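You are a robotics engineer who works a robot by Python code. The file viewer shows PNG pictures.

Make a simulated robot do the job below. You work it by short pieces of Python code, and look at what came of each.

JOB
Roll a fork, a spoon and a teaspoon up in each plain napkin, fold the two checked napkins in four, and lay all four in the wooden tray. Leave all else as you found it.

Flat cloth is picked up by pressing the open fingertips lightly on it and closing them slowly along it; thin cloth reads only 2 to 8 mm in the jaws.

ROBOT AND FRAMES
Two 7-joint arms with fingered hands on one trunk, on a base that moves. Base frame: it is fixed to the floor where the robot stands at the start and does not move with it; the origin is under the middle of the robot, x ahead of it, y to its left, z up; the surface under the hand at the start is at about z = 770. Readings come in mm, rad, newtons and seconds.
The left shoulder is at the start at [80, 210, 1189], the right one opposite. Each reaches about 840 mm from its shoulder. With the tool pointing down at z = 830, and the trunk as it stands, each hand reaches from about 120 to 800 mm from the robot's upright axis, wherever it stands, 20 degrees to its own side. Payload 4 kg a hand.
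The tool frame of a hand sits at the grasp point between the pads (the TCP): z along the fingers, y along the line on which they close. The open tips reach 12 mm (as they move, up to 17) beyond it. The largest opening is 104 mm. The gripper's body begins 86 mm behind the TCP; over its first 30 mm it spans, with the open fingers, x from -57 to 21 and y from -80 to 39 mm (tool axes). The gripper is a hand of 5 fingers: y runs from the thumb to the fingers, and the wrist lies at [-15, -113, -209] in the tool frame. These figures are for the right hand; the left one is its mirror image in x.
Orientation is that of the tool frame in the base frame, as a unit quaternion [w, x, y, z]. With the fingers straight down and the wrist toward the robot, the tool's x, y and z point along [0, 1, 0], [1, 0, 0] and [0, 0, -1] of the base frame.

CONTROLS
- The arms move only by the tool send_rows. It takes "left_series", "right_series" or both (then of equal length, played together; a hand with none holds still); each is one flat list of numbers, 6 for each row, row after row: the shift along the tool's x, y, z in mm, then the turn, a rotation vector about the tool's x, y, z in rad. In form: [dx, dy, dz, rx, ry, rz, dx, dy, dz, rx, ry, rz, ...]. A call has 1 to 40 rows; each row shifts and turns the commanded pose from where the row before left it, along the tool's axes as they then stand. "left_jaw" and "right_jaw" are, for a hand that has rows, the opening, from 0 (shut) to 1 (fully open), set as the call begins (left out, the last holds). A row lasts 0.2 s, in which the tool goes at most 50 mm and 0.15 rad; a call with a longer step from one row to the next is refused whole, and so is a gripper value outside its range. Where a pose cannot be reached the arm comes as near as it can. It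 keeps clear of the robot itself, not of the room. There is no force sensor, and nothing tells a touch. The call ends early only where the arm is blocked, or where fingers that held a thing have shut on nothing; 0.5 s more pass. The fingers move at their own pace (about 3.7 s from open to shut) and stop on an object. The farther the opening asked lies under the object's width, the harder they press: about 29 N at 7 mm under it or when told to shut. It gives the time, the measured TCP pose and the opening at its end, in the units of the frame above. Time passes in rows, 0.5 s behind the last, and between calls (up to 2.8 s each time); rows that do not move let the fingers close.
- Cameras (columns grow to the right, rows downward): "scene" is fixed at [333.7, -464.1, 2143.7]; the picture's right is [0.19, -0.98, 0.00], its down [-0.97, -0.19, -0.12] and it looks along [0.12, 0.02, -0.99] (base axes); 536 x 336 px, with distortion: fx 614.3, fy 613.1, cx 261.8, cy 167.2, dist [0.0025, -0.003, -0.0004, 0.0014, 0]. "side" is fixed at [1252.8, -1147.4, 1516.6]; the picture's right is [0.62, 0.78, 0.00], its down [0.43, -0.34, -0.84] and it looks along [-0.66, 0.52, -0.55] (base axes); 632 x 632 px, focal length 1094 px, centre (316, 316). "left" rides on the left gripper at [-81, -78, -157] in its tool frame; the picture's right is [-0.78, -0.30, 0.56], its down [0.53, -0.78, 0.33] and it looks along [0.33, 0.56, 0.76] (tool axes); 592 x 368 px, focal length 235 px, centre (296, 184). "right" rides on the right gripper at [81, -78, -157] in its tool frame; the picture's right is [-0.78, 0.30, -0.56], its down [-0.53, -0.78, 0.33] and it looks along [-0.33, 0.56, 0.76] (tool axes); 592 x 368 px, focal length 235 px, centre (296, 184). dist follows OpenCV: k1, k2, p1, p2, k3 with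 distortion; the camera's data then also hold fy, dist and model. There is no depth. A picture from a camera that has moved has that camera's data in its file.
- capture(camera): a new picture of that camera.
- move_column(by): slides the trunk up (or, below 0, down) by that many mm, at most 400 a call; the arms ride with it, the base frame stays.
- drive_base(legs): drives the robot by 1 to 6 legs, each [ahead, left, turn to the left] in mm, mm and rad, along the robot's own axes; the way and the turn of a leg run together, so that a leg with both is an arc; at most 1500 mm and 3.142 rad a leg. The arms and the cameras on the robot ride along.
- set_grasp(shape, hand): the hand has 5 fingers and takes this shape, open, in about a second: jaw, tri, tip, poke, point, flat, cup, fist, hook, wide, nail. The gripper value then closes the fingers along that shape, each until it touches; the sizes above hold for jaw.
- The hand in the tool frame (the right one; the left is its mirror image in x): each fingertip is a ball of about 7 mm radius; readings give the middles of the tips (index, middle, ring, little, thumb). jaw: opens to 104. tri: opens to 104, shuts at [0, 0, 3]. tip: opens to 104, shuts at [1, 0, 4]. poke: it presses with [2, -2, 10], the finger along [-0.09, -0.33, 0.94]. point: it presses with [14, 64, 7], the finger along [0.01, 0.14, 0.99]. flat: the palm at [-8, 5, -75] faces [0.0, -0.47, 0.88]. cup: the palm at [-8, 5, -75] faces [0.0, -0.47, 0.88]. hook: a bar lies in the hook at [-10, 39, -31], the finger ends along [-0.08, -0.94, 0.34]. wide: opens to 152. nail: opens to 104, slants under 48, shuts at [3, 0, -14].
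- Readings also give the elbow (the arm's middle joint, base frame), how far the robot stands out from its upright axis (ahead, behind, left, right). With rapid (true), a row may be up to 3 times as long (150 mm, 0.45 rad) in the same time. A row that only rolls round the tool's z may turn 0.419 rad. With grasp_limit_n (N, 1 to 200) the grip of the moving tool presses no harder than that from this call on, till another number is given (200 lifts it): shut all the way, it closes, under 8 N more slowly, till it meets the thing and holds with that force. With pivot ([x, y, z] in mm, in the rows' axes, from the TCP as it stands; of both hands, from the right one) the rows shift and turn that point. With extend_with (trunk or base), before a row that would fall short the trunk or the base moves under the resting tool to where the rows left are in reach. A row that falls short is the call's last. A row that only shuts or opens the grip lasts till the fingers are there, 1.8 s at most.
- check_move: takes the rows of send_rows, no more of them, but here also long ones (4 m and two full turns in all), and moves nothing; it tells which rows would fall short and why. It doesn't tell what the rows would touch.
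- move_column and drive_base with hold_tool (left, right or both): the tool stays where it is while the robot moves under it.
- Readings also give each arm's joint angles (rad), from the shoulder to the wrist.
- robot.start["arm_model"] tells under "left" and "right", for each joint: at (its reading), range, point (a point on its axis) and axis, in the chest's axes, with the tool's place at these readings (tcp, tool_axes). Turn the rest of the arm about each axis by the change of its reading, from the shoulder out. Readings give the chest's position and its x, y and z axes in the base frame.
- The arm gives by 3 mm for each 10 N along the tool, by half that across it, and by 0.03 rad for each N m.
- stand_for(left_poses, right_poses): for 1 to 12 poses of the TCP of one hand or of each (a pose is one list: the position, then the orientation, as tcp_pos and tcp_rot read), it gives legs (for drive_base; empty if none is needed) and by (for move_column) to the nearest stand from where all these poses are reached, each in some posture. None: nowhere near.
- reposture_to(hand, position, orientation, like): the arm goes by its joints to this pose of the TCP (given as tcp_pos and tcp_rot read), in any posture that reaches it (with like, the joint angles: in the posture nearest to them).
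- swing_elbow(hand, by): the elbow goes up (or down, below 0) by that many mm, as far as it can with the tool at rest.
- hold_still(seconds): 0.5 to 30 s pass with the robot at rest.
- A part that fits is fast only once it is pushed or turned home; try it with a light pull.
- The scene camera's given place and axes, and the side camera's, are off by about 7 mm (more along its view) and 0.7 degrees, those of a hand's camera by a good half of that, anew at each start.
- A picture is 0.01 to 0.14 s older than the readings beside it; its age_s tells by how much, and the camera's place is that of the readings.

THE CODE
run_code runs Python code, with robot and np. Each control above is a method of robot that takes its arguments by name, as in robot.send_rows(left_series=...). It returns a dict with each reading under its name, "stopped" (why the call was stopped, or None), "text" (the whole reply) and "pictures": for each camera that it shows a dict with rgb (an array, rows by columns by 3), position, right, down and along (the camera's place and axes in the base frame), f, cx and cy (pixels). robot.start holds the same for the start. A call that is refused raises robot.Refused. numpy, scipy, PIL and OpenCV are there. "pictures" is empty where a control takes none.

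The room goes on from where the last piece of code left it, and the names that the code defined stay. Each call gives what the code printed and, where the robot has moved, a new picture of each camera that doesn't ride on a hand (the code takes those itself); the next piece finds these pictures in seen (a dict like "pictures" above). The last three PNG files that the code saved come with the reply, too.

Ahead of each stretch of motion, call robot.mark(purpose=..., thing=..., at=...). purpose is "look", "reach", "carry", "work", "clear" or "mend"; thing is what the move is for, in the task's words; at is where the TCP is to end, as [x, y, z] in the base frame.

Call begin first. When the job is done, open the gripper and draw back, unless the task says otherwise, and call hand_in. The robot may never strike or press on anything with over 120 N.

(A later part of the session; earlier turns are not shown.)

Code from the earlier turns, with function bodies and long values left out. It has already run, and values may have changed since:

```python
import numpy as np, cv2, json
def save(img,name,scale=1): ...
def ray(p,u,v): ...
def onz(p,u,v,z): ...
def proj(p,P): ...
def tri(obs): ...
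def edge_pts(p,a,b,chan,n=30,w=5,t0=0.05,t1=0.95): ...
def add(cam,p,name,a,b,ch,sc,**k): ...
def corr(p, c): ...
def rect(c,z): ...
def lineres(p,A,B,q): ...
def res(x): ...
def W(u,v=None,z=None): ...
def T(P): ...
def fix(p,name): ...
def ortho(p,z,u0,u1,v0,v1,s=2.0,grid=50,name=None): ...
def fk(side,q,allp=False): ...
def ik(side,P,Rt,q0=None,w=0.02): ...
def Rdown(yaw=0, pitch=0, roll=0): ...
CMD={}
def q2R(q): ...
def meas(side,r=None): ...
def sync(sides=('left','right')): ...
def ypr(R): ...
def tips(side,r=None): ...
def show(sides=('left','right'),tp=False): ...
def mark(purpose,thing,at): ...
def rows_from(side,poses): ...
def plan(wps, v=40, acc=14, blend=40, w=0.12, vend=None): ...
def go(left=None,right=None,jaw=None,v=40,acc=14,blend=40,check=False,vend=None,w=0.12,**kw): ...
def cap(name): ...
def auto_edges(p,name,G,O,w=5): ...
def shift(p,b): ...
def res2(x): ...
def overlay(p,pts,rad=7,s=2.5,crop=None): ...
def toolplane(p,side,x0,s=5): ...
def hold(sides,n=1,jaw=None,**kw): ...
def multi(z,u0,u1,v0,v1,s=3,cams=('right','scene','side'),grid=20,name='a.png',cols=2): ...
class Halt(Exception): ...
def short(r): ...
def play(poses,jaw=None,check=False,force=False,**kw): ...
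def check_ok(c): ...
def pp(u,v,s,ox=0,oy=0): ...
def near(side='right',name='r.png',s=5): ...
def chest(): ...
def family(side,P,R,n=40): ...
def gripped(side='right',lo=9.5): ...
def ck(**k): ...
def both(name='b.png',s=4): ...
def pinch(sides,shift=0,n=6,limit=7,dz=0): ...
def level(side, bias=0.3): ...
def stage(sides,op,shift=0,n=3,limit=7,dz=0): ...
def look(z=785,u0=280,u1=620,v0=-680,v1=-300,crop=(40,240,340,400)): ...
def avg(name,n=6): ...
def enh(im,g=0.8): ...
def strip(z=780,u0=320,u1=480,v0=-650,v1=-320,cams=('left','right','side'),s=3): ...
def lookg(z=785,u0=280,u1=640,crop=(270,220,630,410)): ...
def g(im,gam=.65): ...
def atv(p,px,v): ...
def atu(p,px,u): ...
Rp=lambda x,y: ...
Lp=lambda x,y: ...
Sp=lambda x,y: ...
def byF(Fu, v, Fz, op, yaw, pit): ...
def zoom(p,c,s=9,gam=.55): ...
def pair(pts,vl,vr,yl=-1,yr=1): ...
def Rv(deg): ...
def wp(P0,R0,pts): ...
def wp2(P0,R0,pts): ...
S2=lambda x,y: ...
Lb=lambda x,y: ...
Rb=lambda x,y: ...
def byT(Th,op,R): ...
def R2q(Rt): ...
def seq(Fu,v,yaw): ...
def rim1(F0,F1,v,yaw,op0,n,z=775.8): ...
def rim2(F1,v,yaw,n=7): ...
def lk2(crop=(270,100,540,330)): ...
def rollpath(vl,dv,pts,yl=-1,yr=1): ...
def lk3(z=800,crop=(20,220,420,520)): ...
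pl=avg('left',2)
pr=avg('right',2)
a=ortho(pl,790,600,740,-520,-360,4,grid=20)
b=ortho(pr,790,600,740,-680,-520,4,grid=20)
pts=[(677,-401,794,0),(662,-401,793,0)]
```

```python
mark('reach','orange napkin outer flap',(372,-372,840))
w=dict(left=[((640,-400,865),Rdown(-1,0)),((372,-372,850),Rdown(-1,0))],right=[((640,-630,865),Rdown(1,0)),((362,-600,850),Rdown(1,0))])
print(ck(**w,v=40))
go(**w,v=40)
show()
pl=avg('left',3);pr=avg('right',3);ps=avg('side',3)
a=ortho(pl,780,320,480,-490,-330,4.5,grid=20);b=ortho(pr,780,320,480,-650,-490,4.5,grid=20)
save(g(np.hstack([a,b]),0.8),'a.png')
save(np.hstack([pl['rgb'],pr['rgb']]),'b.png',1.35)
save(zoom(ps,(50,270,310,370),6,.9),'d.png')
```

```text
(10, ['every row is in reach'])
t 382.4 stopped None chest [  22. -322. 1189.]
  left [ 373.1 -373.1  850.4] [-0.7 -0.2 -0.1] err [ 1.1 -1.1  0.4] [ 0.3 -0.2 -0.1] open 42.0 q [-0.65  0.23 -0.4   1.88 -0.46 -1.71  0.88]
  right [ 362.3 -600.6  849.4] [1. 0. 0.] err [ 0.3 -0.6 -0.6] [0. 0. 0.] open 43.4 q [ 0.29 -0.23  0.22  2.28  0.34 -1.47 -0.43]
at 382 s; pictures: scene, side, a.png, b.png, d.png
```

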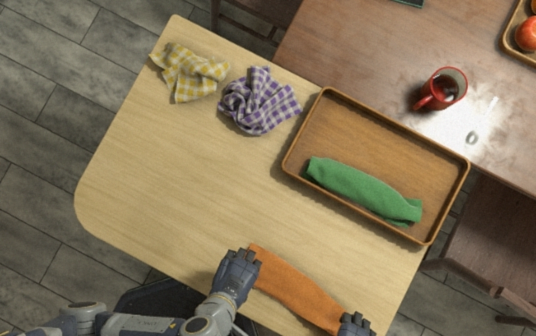

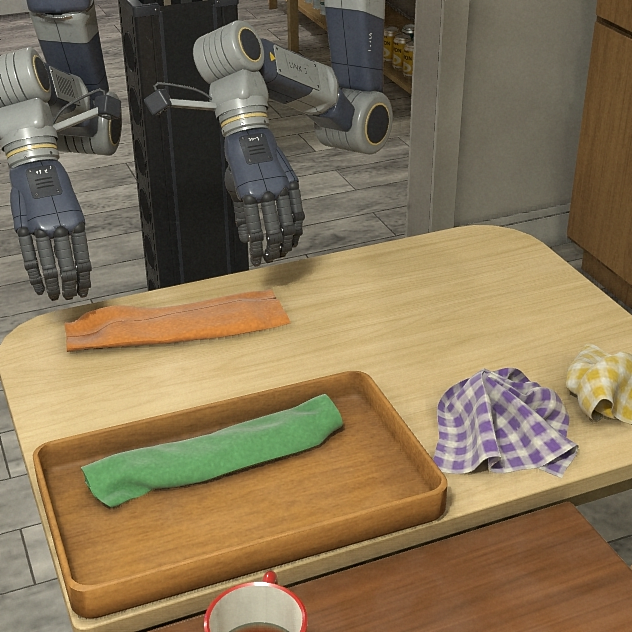

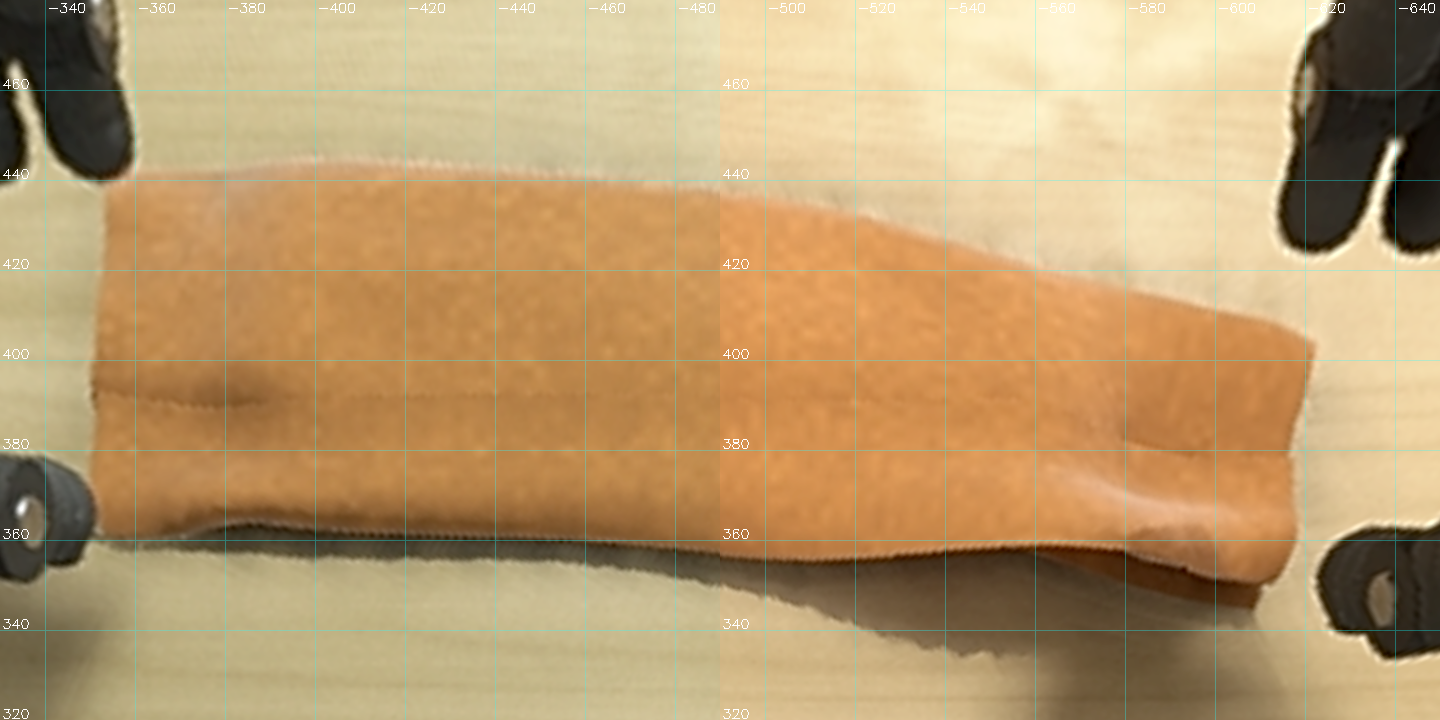

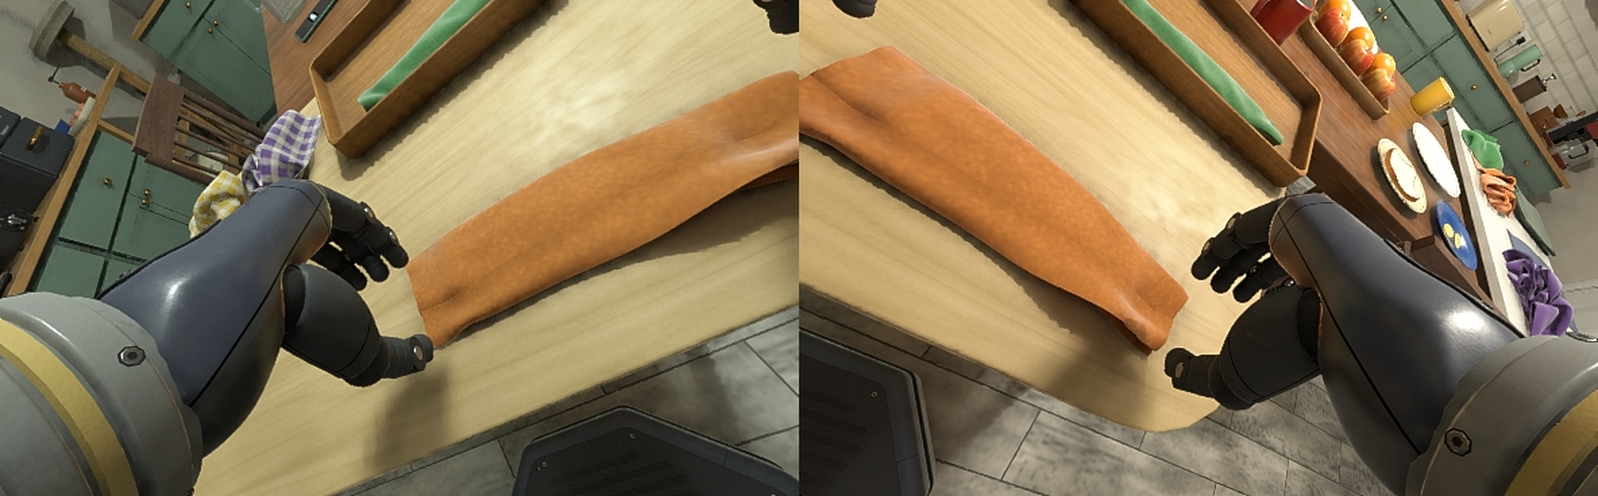

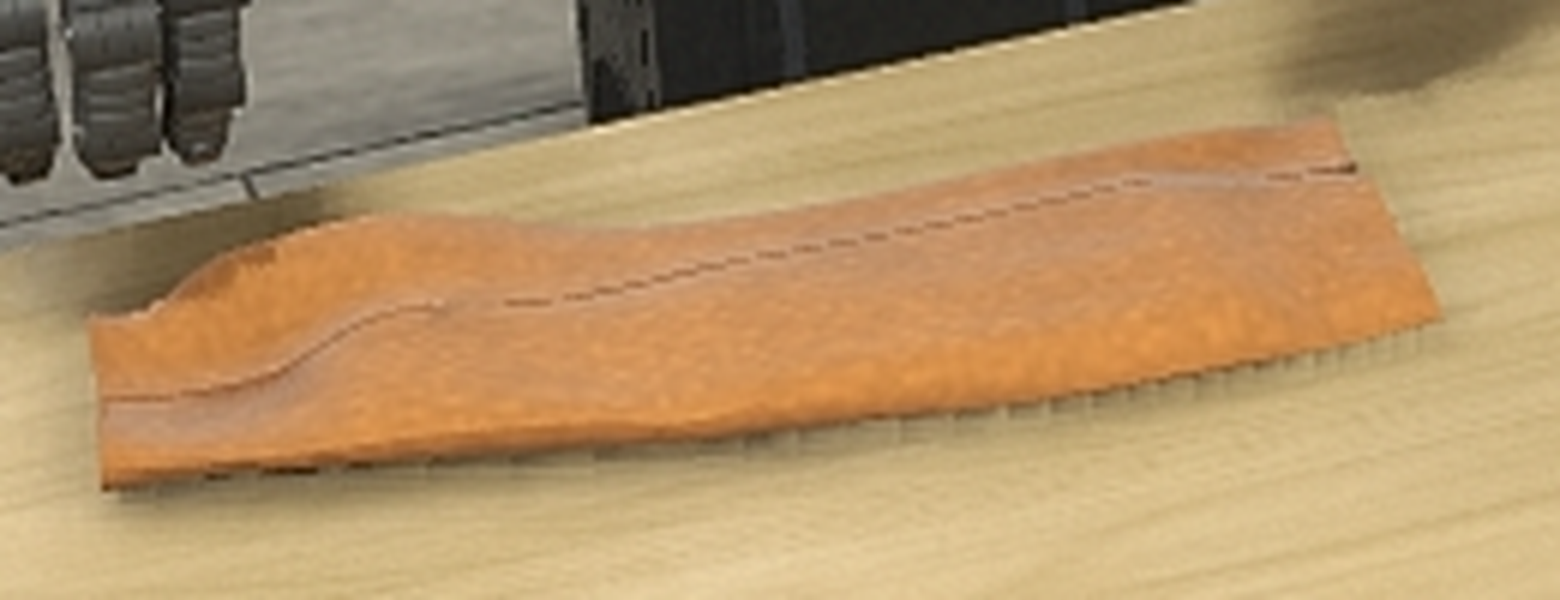

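```python
for px,u in [((65,323),350),((75,321.5),350),((88.3,313),353),((113.3,305.5),354),((150,308),352),((245,290.8),361),((272.5,289.7),360)]:
    print(px,atu(ps,px,u).round(0))
print('edge',[atu(ps,px,u).round(0) for px,u in [((67.5,336.5),378),((92,333.5),378),((120,321),382),((242,299.7),388),((275.5,298),391)]])
save(np.hstack([zoom(pl,(290,170,410,280),6,.7),zoom(pr,(190,170,310,280),6,.7)]),'b.png')
save(np.hstack([zoom(pl,(490,40,592,150),7,.7),zoom(pr,(0,20,102,130),7,.7)]),'a.png')
```

```text
(65, 323) [ 350. -614.  779.]
(75, 321.5) [ 350. -601.  778.]
(88.3, 313) [ 353. -584.  788.]
(113.3, 305.5) [ 354. -552.  792.]
(150, 308) [ 352. -506.  776.]
(245, 290.8) [ 361. -381.  777.]
(272.5, 289.7) [ 360. -343.  769.]
edge [array([ 378., -616.,  777.]), array([ 378., -587.,  773.]), array([ 382., -551.,  785.]), array([ 388., -395.,  782.]), array([ 391., -350.,  776.])]
at 382 s; pictures: b.png, a.png
```

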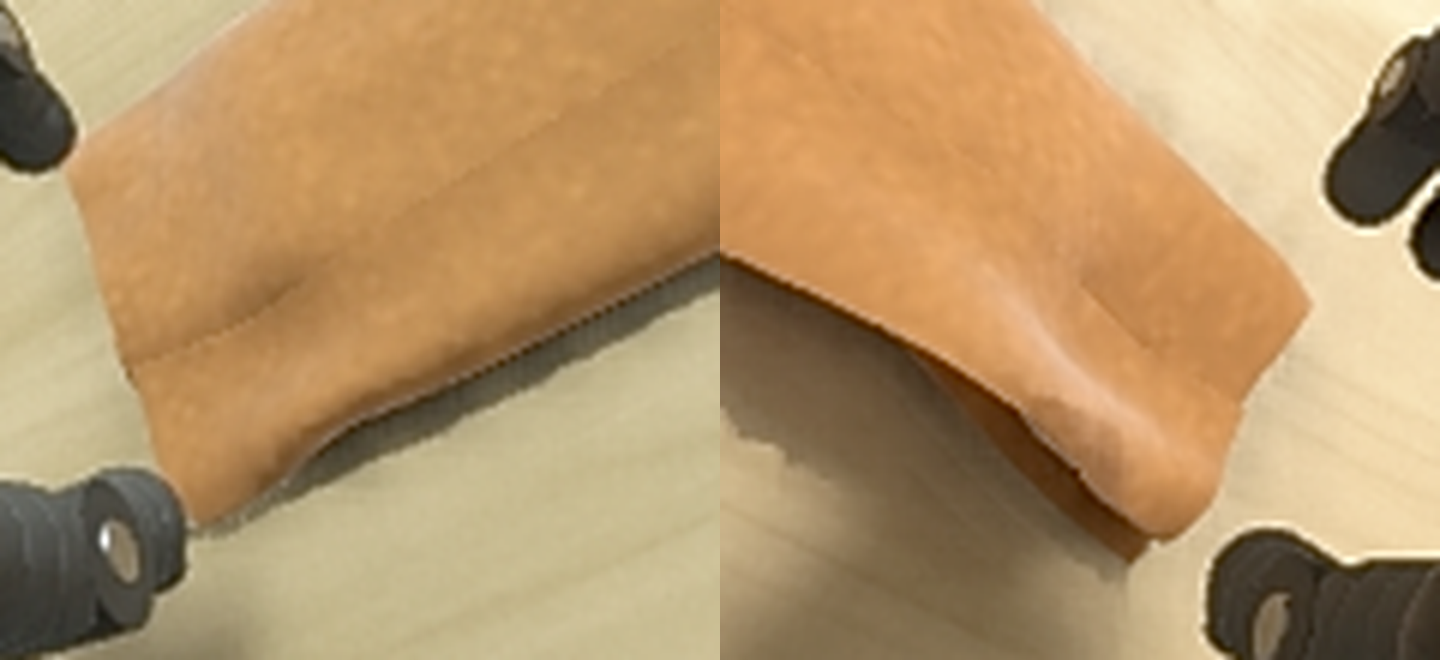

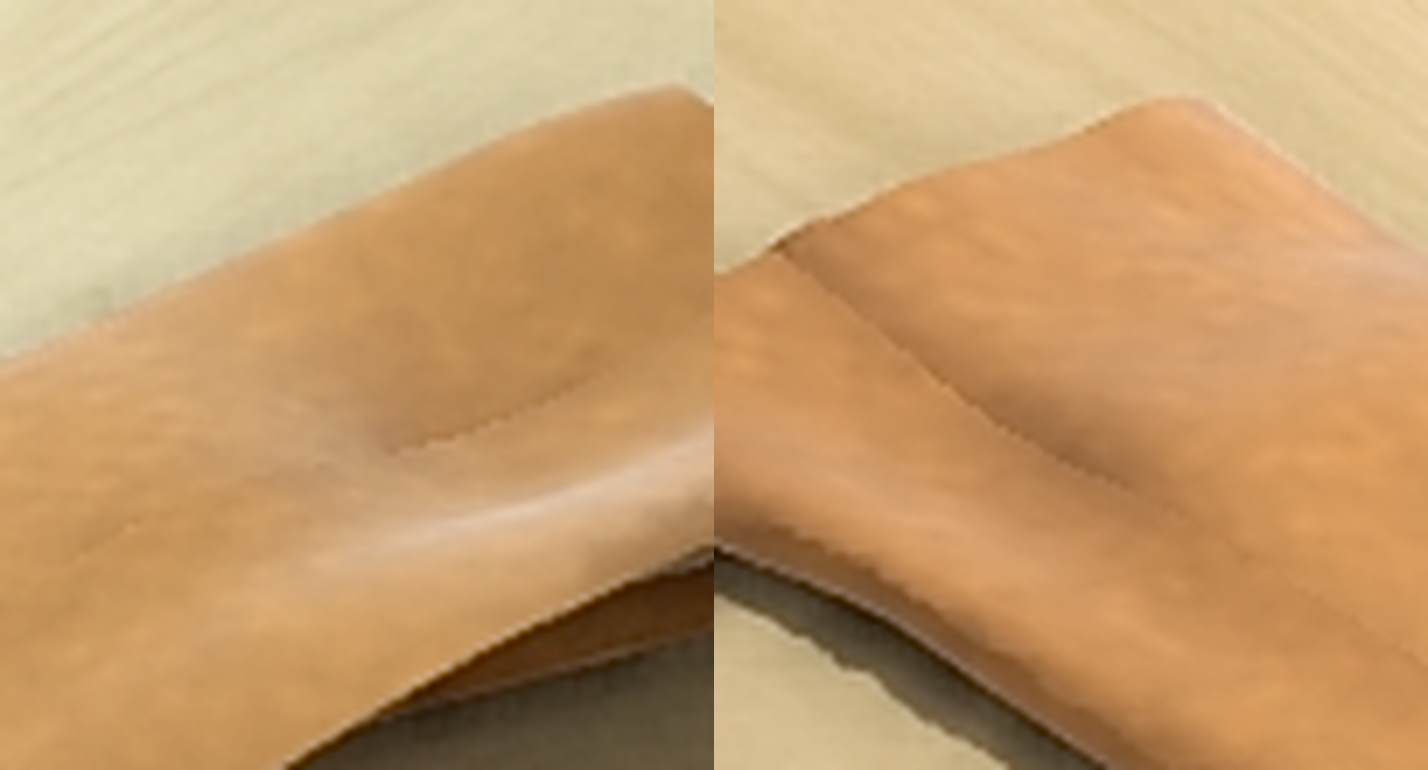

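```python
Lp=byF(381,-371,780.5,19,-1,-7);Rp=byF(375,-590,784,21,1,-2)
print(Lp[0],Rp[0])
mark('reach','orange napkin outer flap',Lp[0])
go(left=[(Lp[0]+[0,0,15],Lp[1]),Lp],right=[(Rp[0]+[0,0,15],Rp[1]),Rp],v=16,acc=8,blend=10,jaw={'left':19,'right':21},grasp_limit_n=200)
show(tp=True)
pl=avg('left',2);pr=avg('right',2);ps=avg('side',2)
save(np.hstack([zoom(pl,(250,160,370,270),6,.6),zoom(pr,(230,160,350,270),6,.6)]),'b.png')
save(zoom(ps,(40,260,310,370),5,.8),'d.png')
```

```text
[ 364.138 -371.     782.459] [ 357.374 -590.     787.387]
t 384.5 stopped None chest [  21. -321. 1189.]
  left [ 366.  -372.1  784.1] [-1.  -7.1 -0.1] err [ 1.8 -1.1  1.6] [ 0.  -0.1 -0.1] open 19.4 q [-0.66  0.03 -0.44  1.78 -0.65 -1.42  1.05]
    tool tips [[-7.0, 15.6, 3.6], [10.8, 17.2, 3.9], [27.1, 17.2, 0.3], [43.2, 20.0, -11.1], [-0.2, -17.1, 3.0]]
    tips [[381.8, -379.4, 782.5], [383.7, -361.6, 782.3], [383.5, -345.3, 785.9], [385.2, -329.2, 797.5], [349.4, -372.0, 779.0]]
  right [ 358.6 -590.4  786.4] [ 1.1 -1.9  0.4] err [ 1.3 -0.4 -1. ] [0.1 0.1 0.4] open 20.6 q [ 0.29 -0.41  0.18  2.14  0.38 -1.13 -0.49]
    tool tips [[5.9, 17.0, 3.9], [-11.9, 17.1, 3.7], [-27.6, 18.0, 0.0], [-42.9, 20.0, -12.6], [-1.4, -18.3, 3.2]]
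    tips [[375.6, -584.2, 783.1], [376.1, -602.0, 783.2], [377.2, -617.7, 786.8], [379.0, -633.0, 799.3], [340.5, -592.2, 782.6]]
at 385 s; pictures: scene, side, b.png, d.png
```

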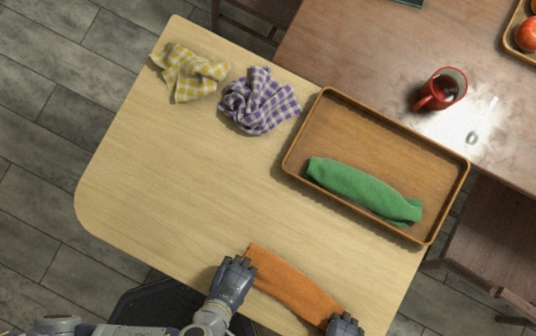

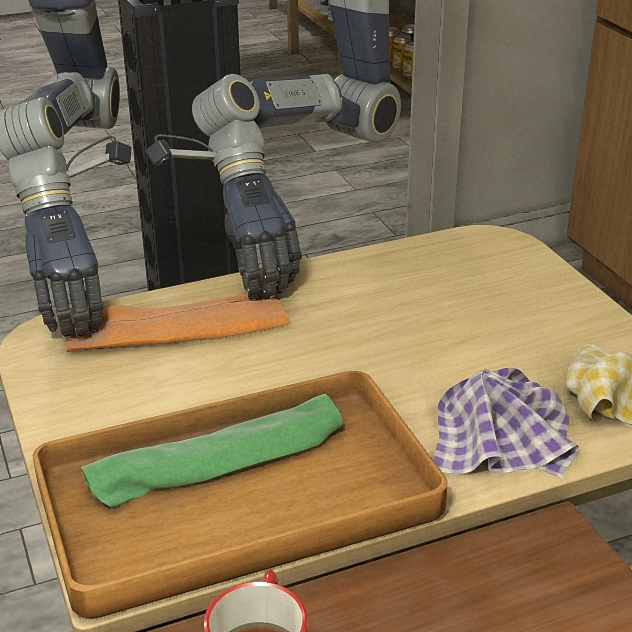

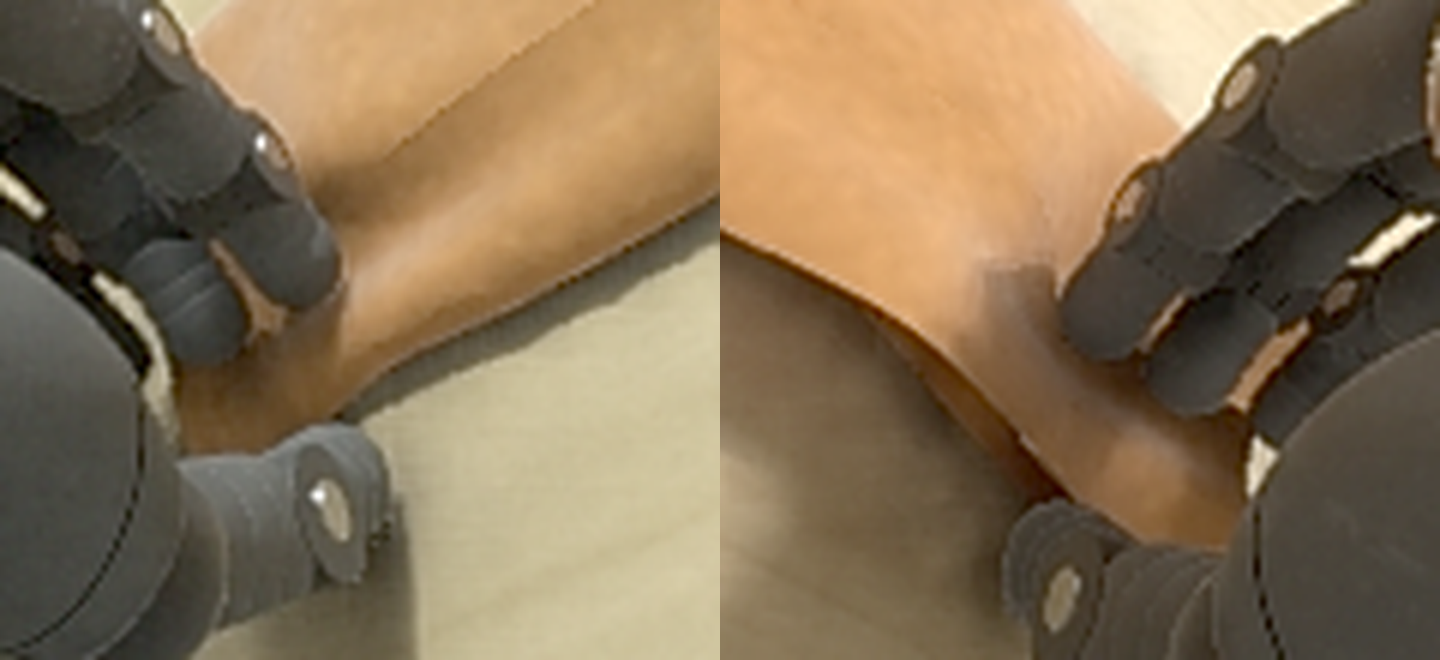

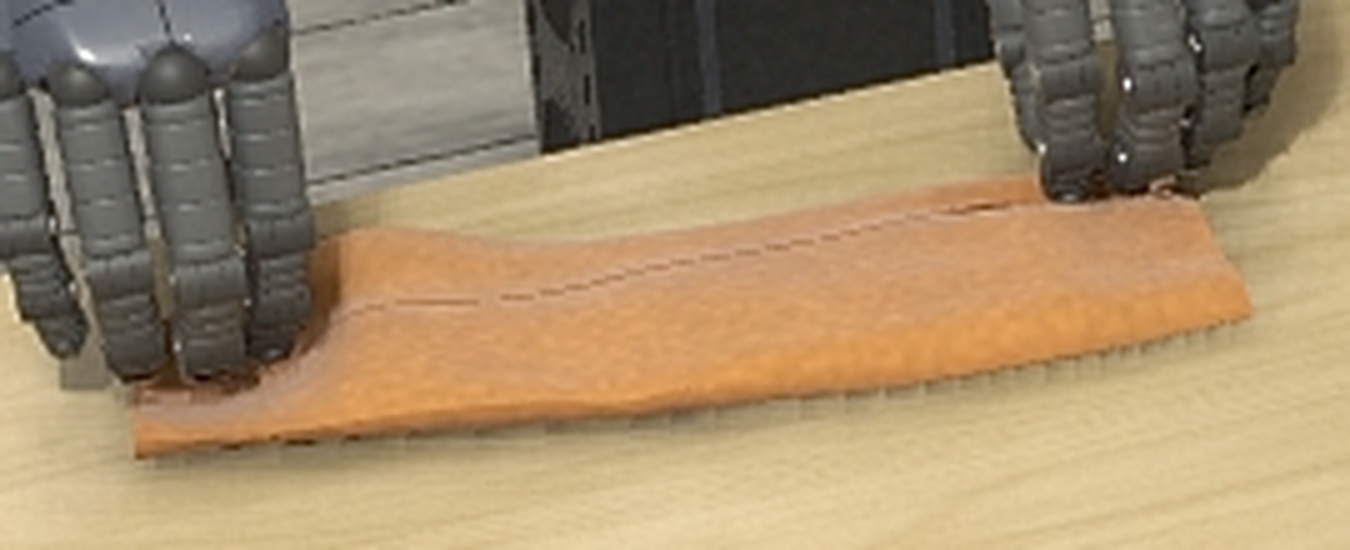

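```python
mark('work','orange napkin: pinch and lift the outer flap',(380,-371,810))
n=6
ps_={'left':[(Lp[0]+np.array([8.5,0,0.5])*min(1,k/4.5),Lp[1]) for k in range(1,n+1)],
     'right':[(Rp[0]+np.array([9,0,0])*min(1,k/4.5)+np.array([0,0,2.2])*min(1,k/1.5),Rp[1]) for k in range(1,n+1)]}
play(ps_,jaw={'left':0,'right':0},grasp_limit_n=7)
show(tp=True)
pl=cap('left');pr=cap('right')
A_=np.hstack([zoom(pl,(250,160,370,270),6,.6),zoom(pr,(230,160,350,270),6,.6)])
save(A_,'a.png')
```

```text
t 386.8 stopped None chest [  21. -321. 1189.]
  left [ 374.  -372.5  783.4] [-1.  -7.  -0.2] err [ 1.4 -1.5  0.4] [ 0.   0.  -0.2] open 0.0 q [-0.65  0.05 -0.43  1.76 -0.64 -1.4   1.04]
    tool tips [[-7.1, 3.6, 5.4], [10.1, 1.7, 4.1], [26.7, -0.1, 1.0], [42.7, 1.5, -11.3], [0.7, -4.0, 3.0]]
    tips [[378.1, -379.7, 778.5], [376.4, -362.4, 779.5], [374.5, -345.8, 782.3], [374.9, -329.8, 794.7], [370.4, -371.7, 779.9]]
  right [ 367.5 -590.8  789. ] [ 1.1 -1.9  0.4] err [ 1.1 -0.8 -0.6] [0.1 0.1 0.4] open 0.0 q [ 0.28 -0.37  0.17  2.13  0.36 -1.15 -0.47]
    tool tips [[6.9, 4.9, 4.7], [-12.2, 1.2, 4.1], [-28.1, -0.4, 0.9], [-43.3, 1.8, -11.4], [-0.1, -8.6, 3.5]]
    tips [[372.4, -583.8, 784.5], [369.1, -602.9, 784.9], [367.7, -618.9, 787.9], [369.7, -634.1, 800.1], [359.0, -591.0, 785.2]]
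at 388 s; pictures: scene, side, a.png
```

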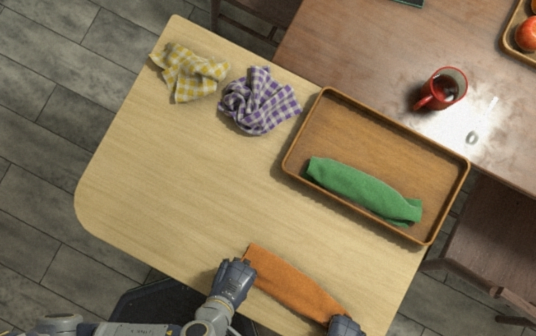

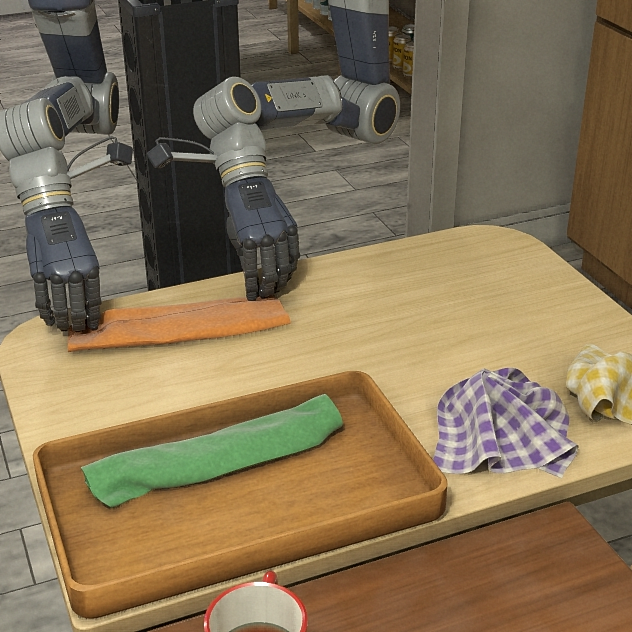

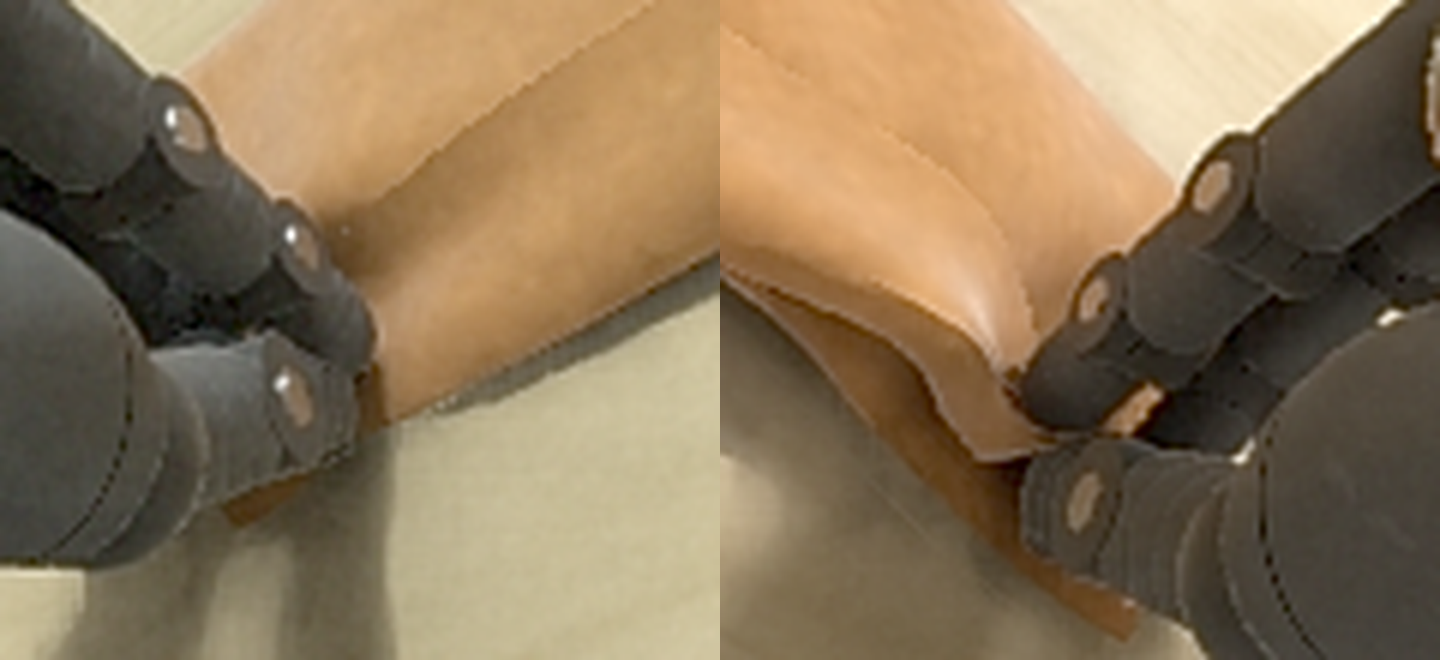

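```python
mark('mend','orange napkin outer flap',(362,-378,803))
go(left=[((372,-372,797),Rdown(-1,-7)),((360,-375,806),Rdown(-1,-10))],right=[((369,-590.5,802),Rdown(1,-2)),((376,-590.5,818),Rdown(1,-2))],v=8,acc=5,blend=8,jaw={'left':24})
show()
pl=cap('left');pr=cap('right');ps=cap('side')
save(np.hstack([g(pl['rgb'],.8),g(pr['rgb'],.8)]),'b.png',1.35)
save(zoom(ps,(40,240,310,370),5,.8),'d.png')
```

```text
t 389.8 stopped None chest [  21. -321. 1189.]
  left [ 361.6 -376.7  806.9] [ -1.1 -10.1  -0. ] err [ 1.6 -1.7  0.9] [-0.1 -0.1  0. ] open 21.8 q [-0.69  0.04 -0.47  1.82 -0.71 -1.47  1.07]
  right [ 377.7 -590.8  817.2] [ 1.1 -1.9  0.4] err [ 1.7 -0.3 -0.8] [0.1 0.1 0.4] open 0.0 q [ 0.27 -0.29  0.17  2.18  0.33 -1.28 -0.42]
at 390 s; pictures: scene, side, b.png, d.png
```

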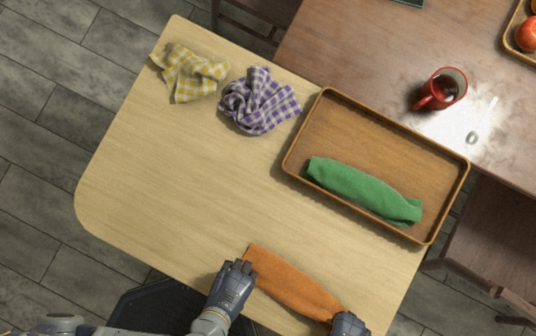

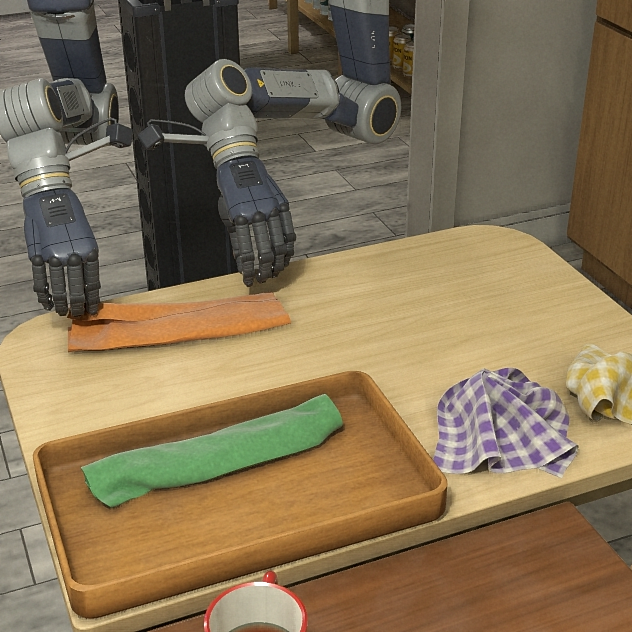

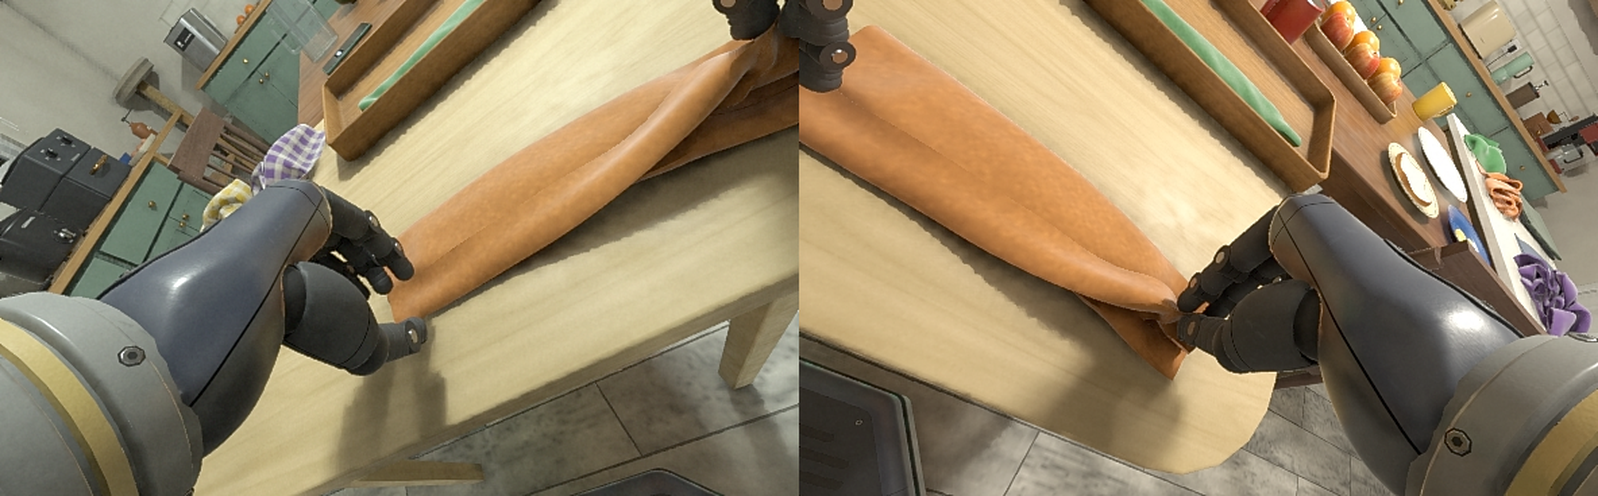

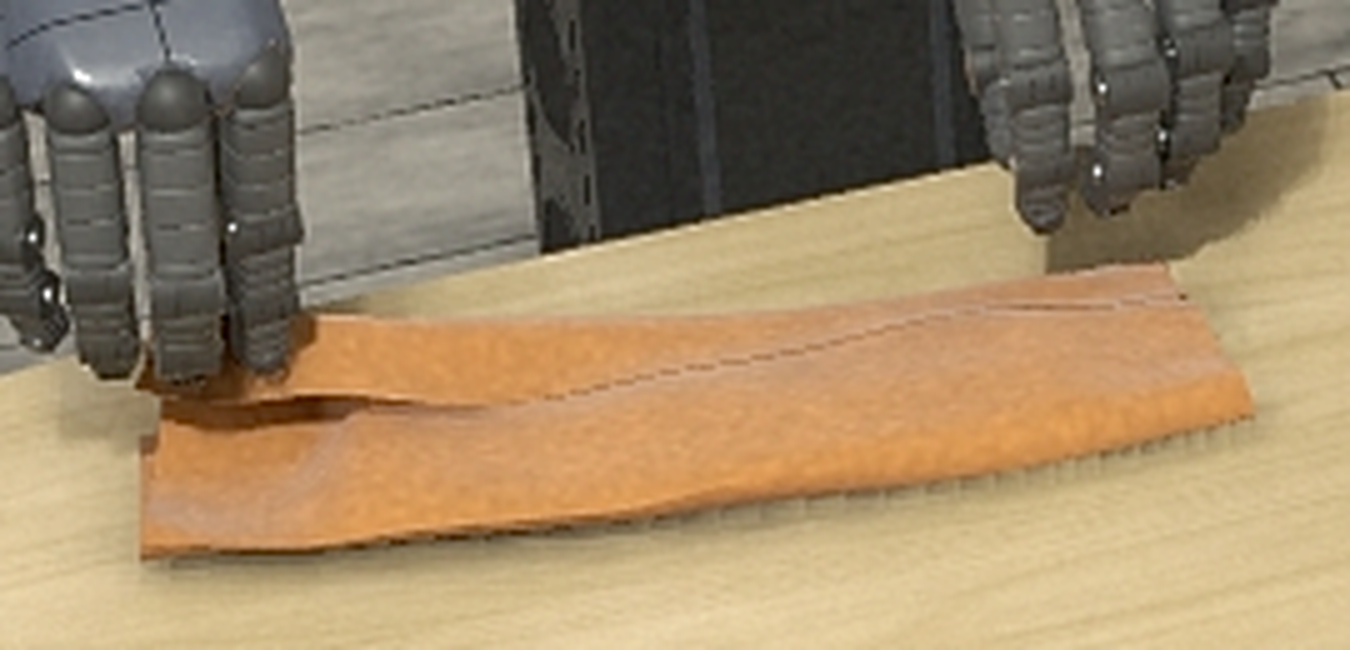

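```python
pl=avg('left',3);pr=avg('right',3);ps=avg('side',3)
a=ortho(pl,771,320,440,-500,-340,5,grid=10);b=ortho(pr,771,320,440,-640,-480,5,grid=10)
save(g(np.hstack([a,b]),0.8),'a.png')
save(np.hstack([zoom(pl,(470,0,592,140),6,.7),zoom(pr,(190,170,312,310),6,.7)]),'b.png')
for px,u in [((1165,265),360),((1040,275),361),((900,298),361),((750,315),360),((600,316),360),((400,320),362),((310,315),366)]:
    print(atu(ps,pp(*px,5,40,240),u).round(0))
```

```text
[ 360. -343.  765.]
[ 361. -378.  771.]
[ 361. -416.  773.]
[ 360. -456.  776.]
[ 360. -495.  786.]
[ 362. -546.  798.]
[ 366. -568.  807.]
at 390 s; pictures: a.png, b.png
```

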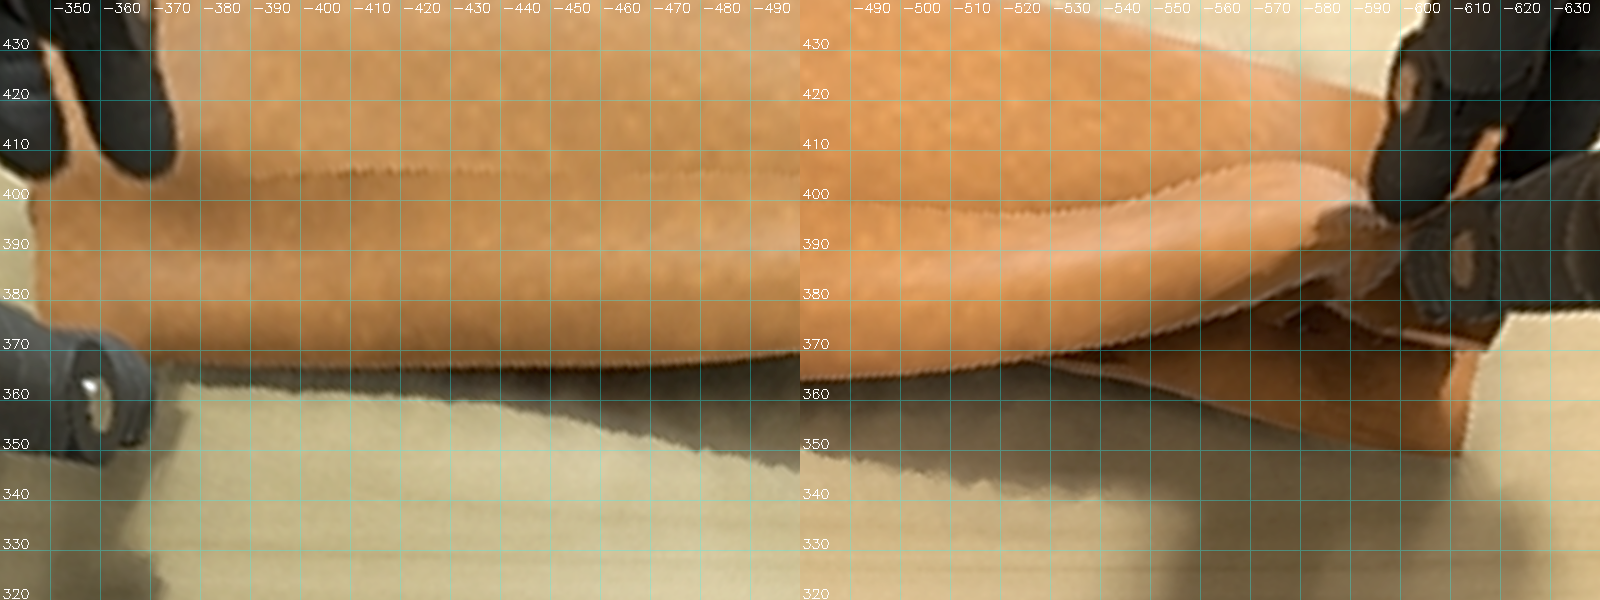

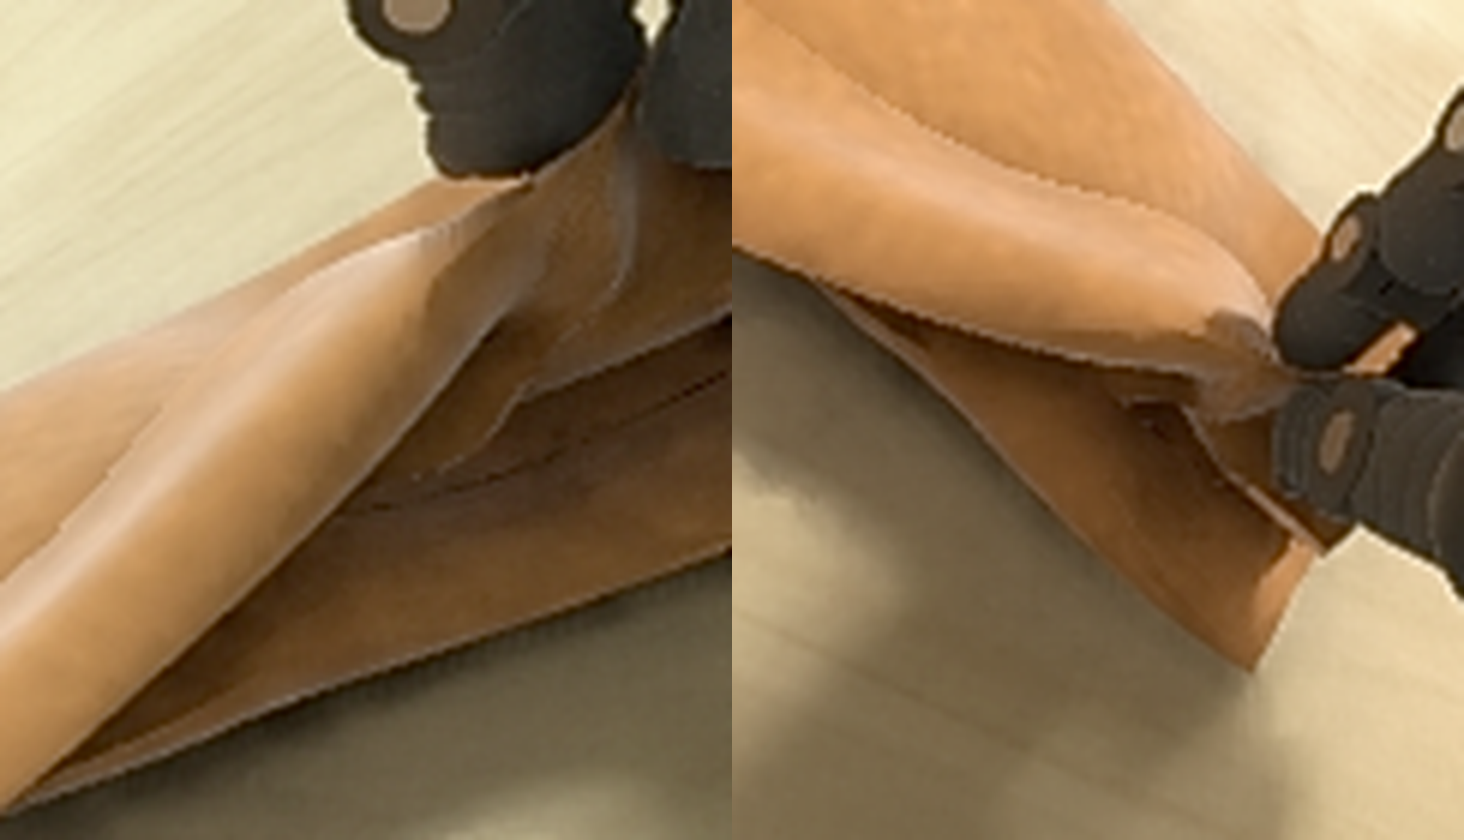

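```python
go(right=[((392,-591,858),Rdown(1,-2))],v=9,acc=5)
show()
pl=cap('left');pr=cap('right');ps=cap('side')
save(np.hstack([g(pl['rgb'],.8),g(pr['rgb'],.8)]),'b.png',1.35)
save(zoom(ps,(40,240,310,370),5,.8),'d.png')
a=ortho(pl,771,320,460,-500,-340,5,grid=10);b=ortho(pr,771,320,460,-640,-480,5,grid=10)
save(g(np.hstack([a,b]),0.7),'a.png')
```

```text
t 391.3 stopped None chest [  22. -321. 1189.]
  left [ 361.8 -376.7  806.7] [ -1.1 -10.    0. ] err [ 1.8 -1.7  0.7] [-0.1  0.   0. ] open 21.8 q [-0.69  0.04 -0.47  1.82 -0.71 -1.47  1.07]
  right [ 393.4 -592.5  857.1] [ 1.  -1.9  0.1] err [ 1.4 -1.5 -0.9] [0.  0.1 0.1] open 0.0 q [ 0.26 -0.14  0.17  2.24  0.29 -1.46 -0.37]
at 391 s; pictures: scene, side, b.png, d.png, a.png
```

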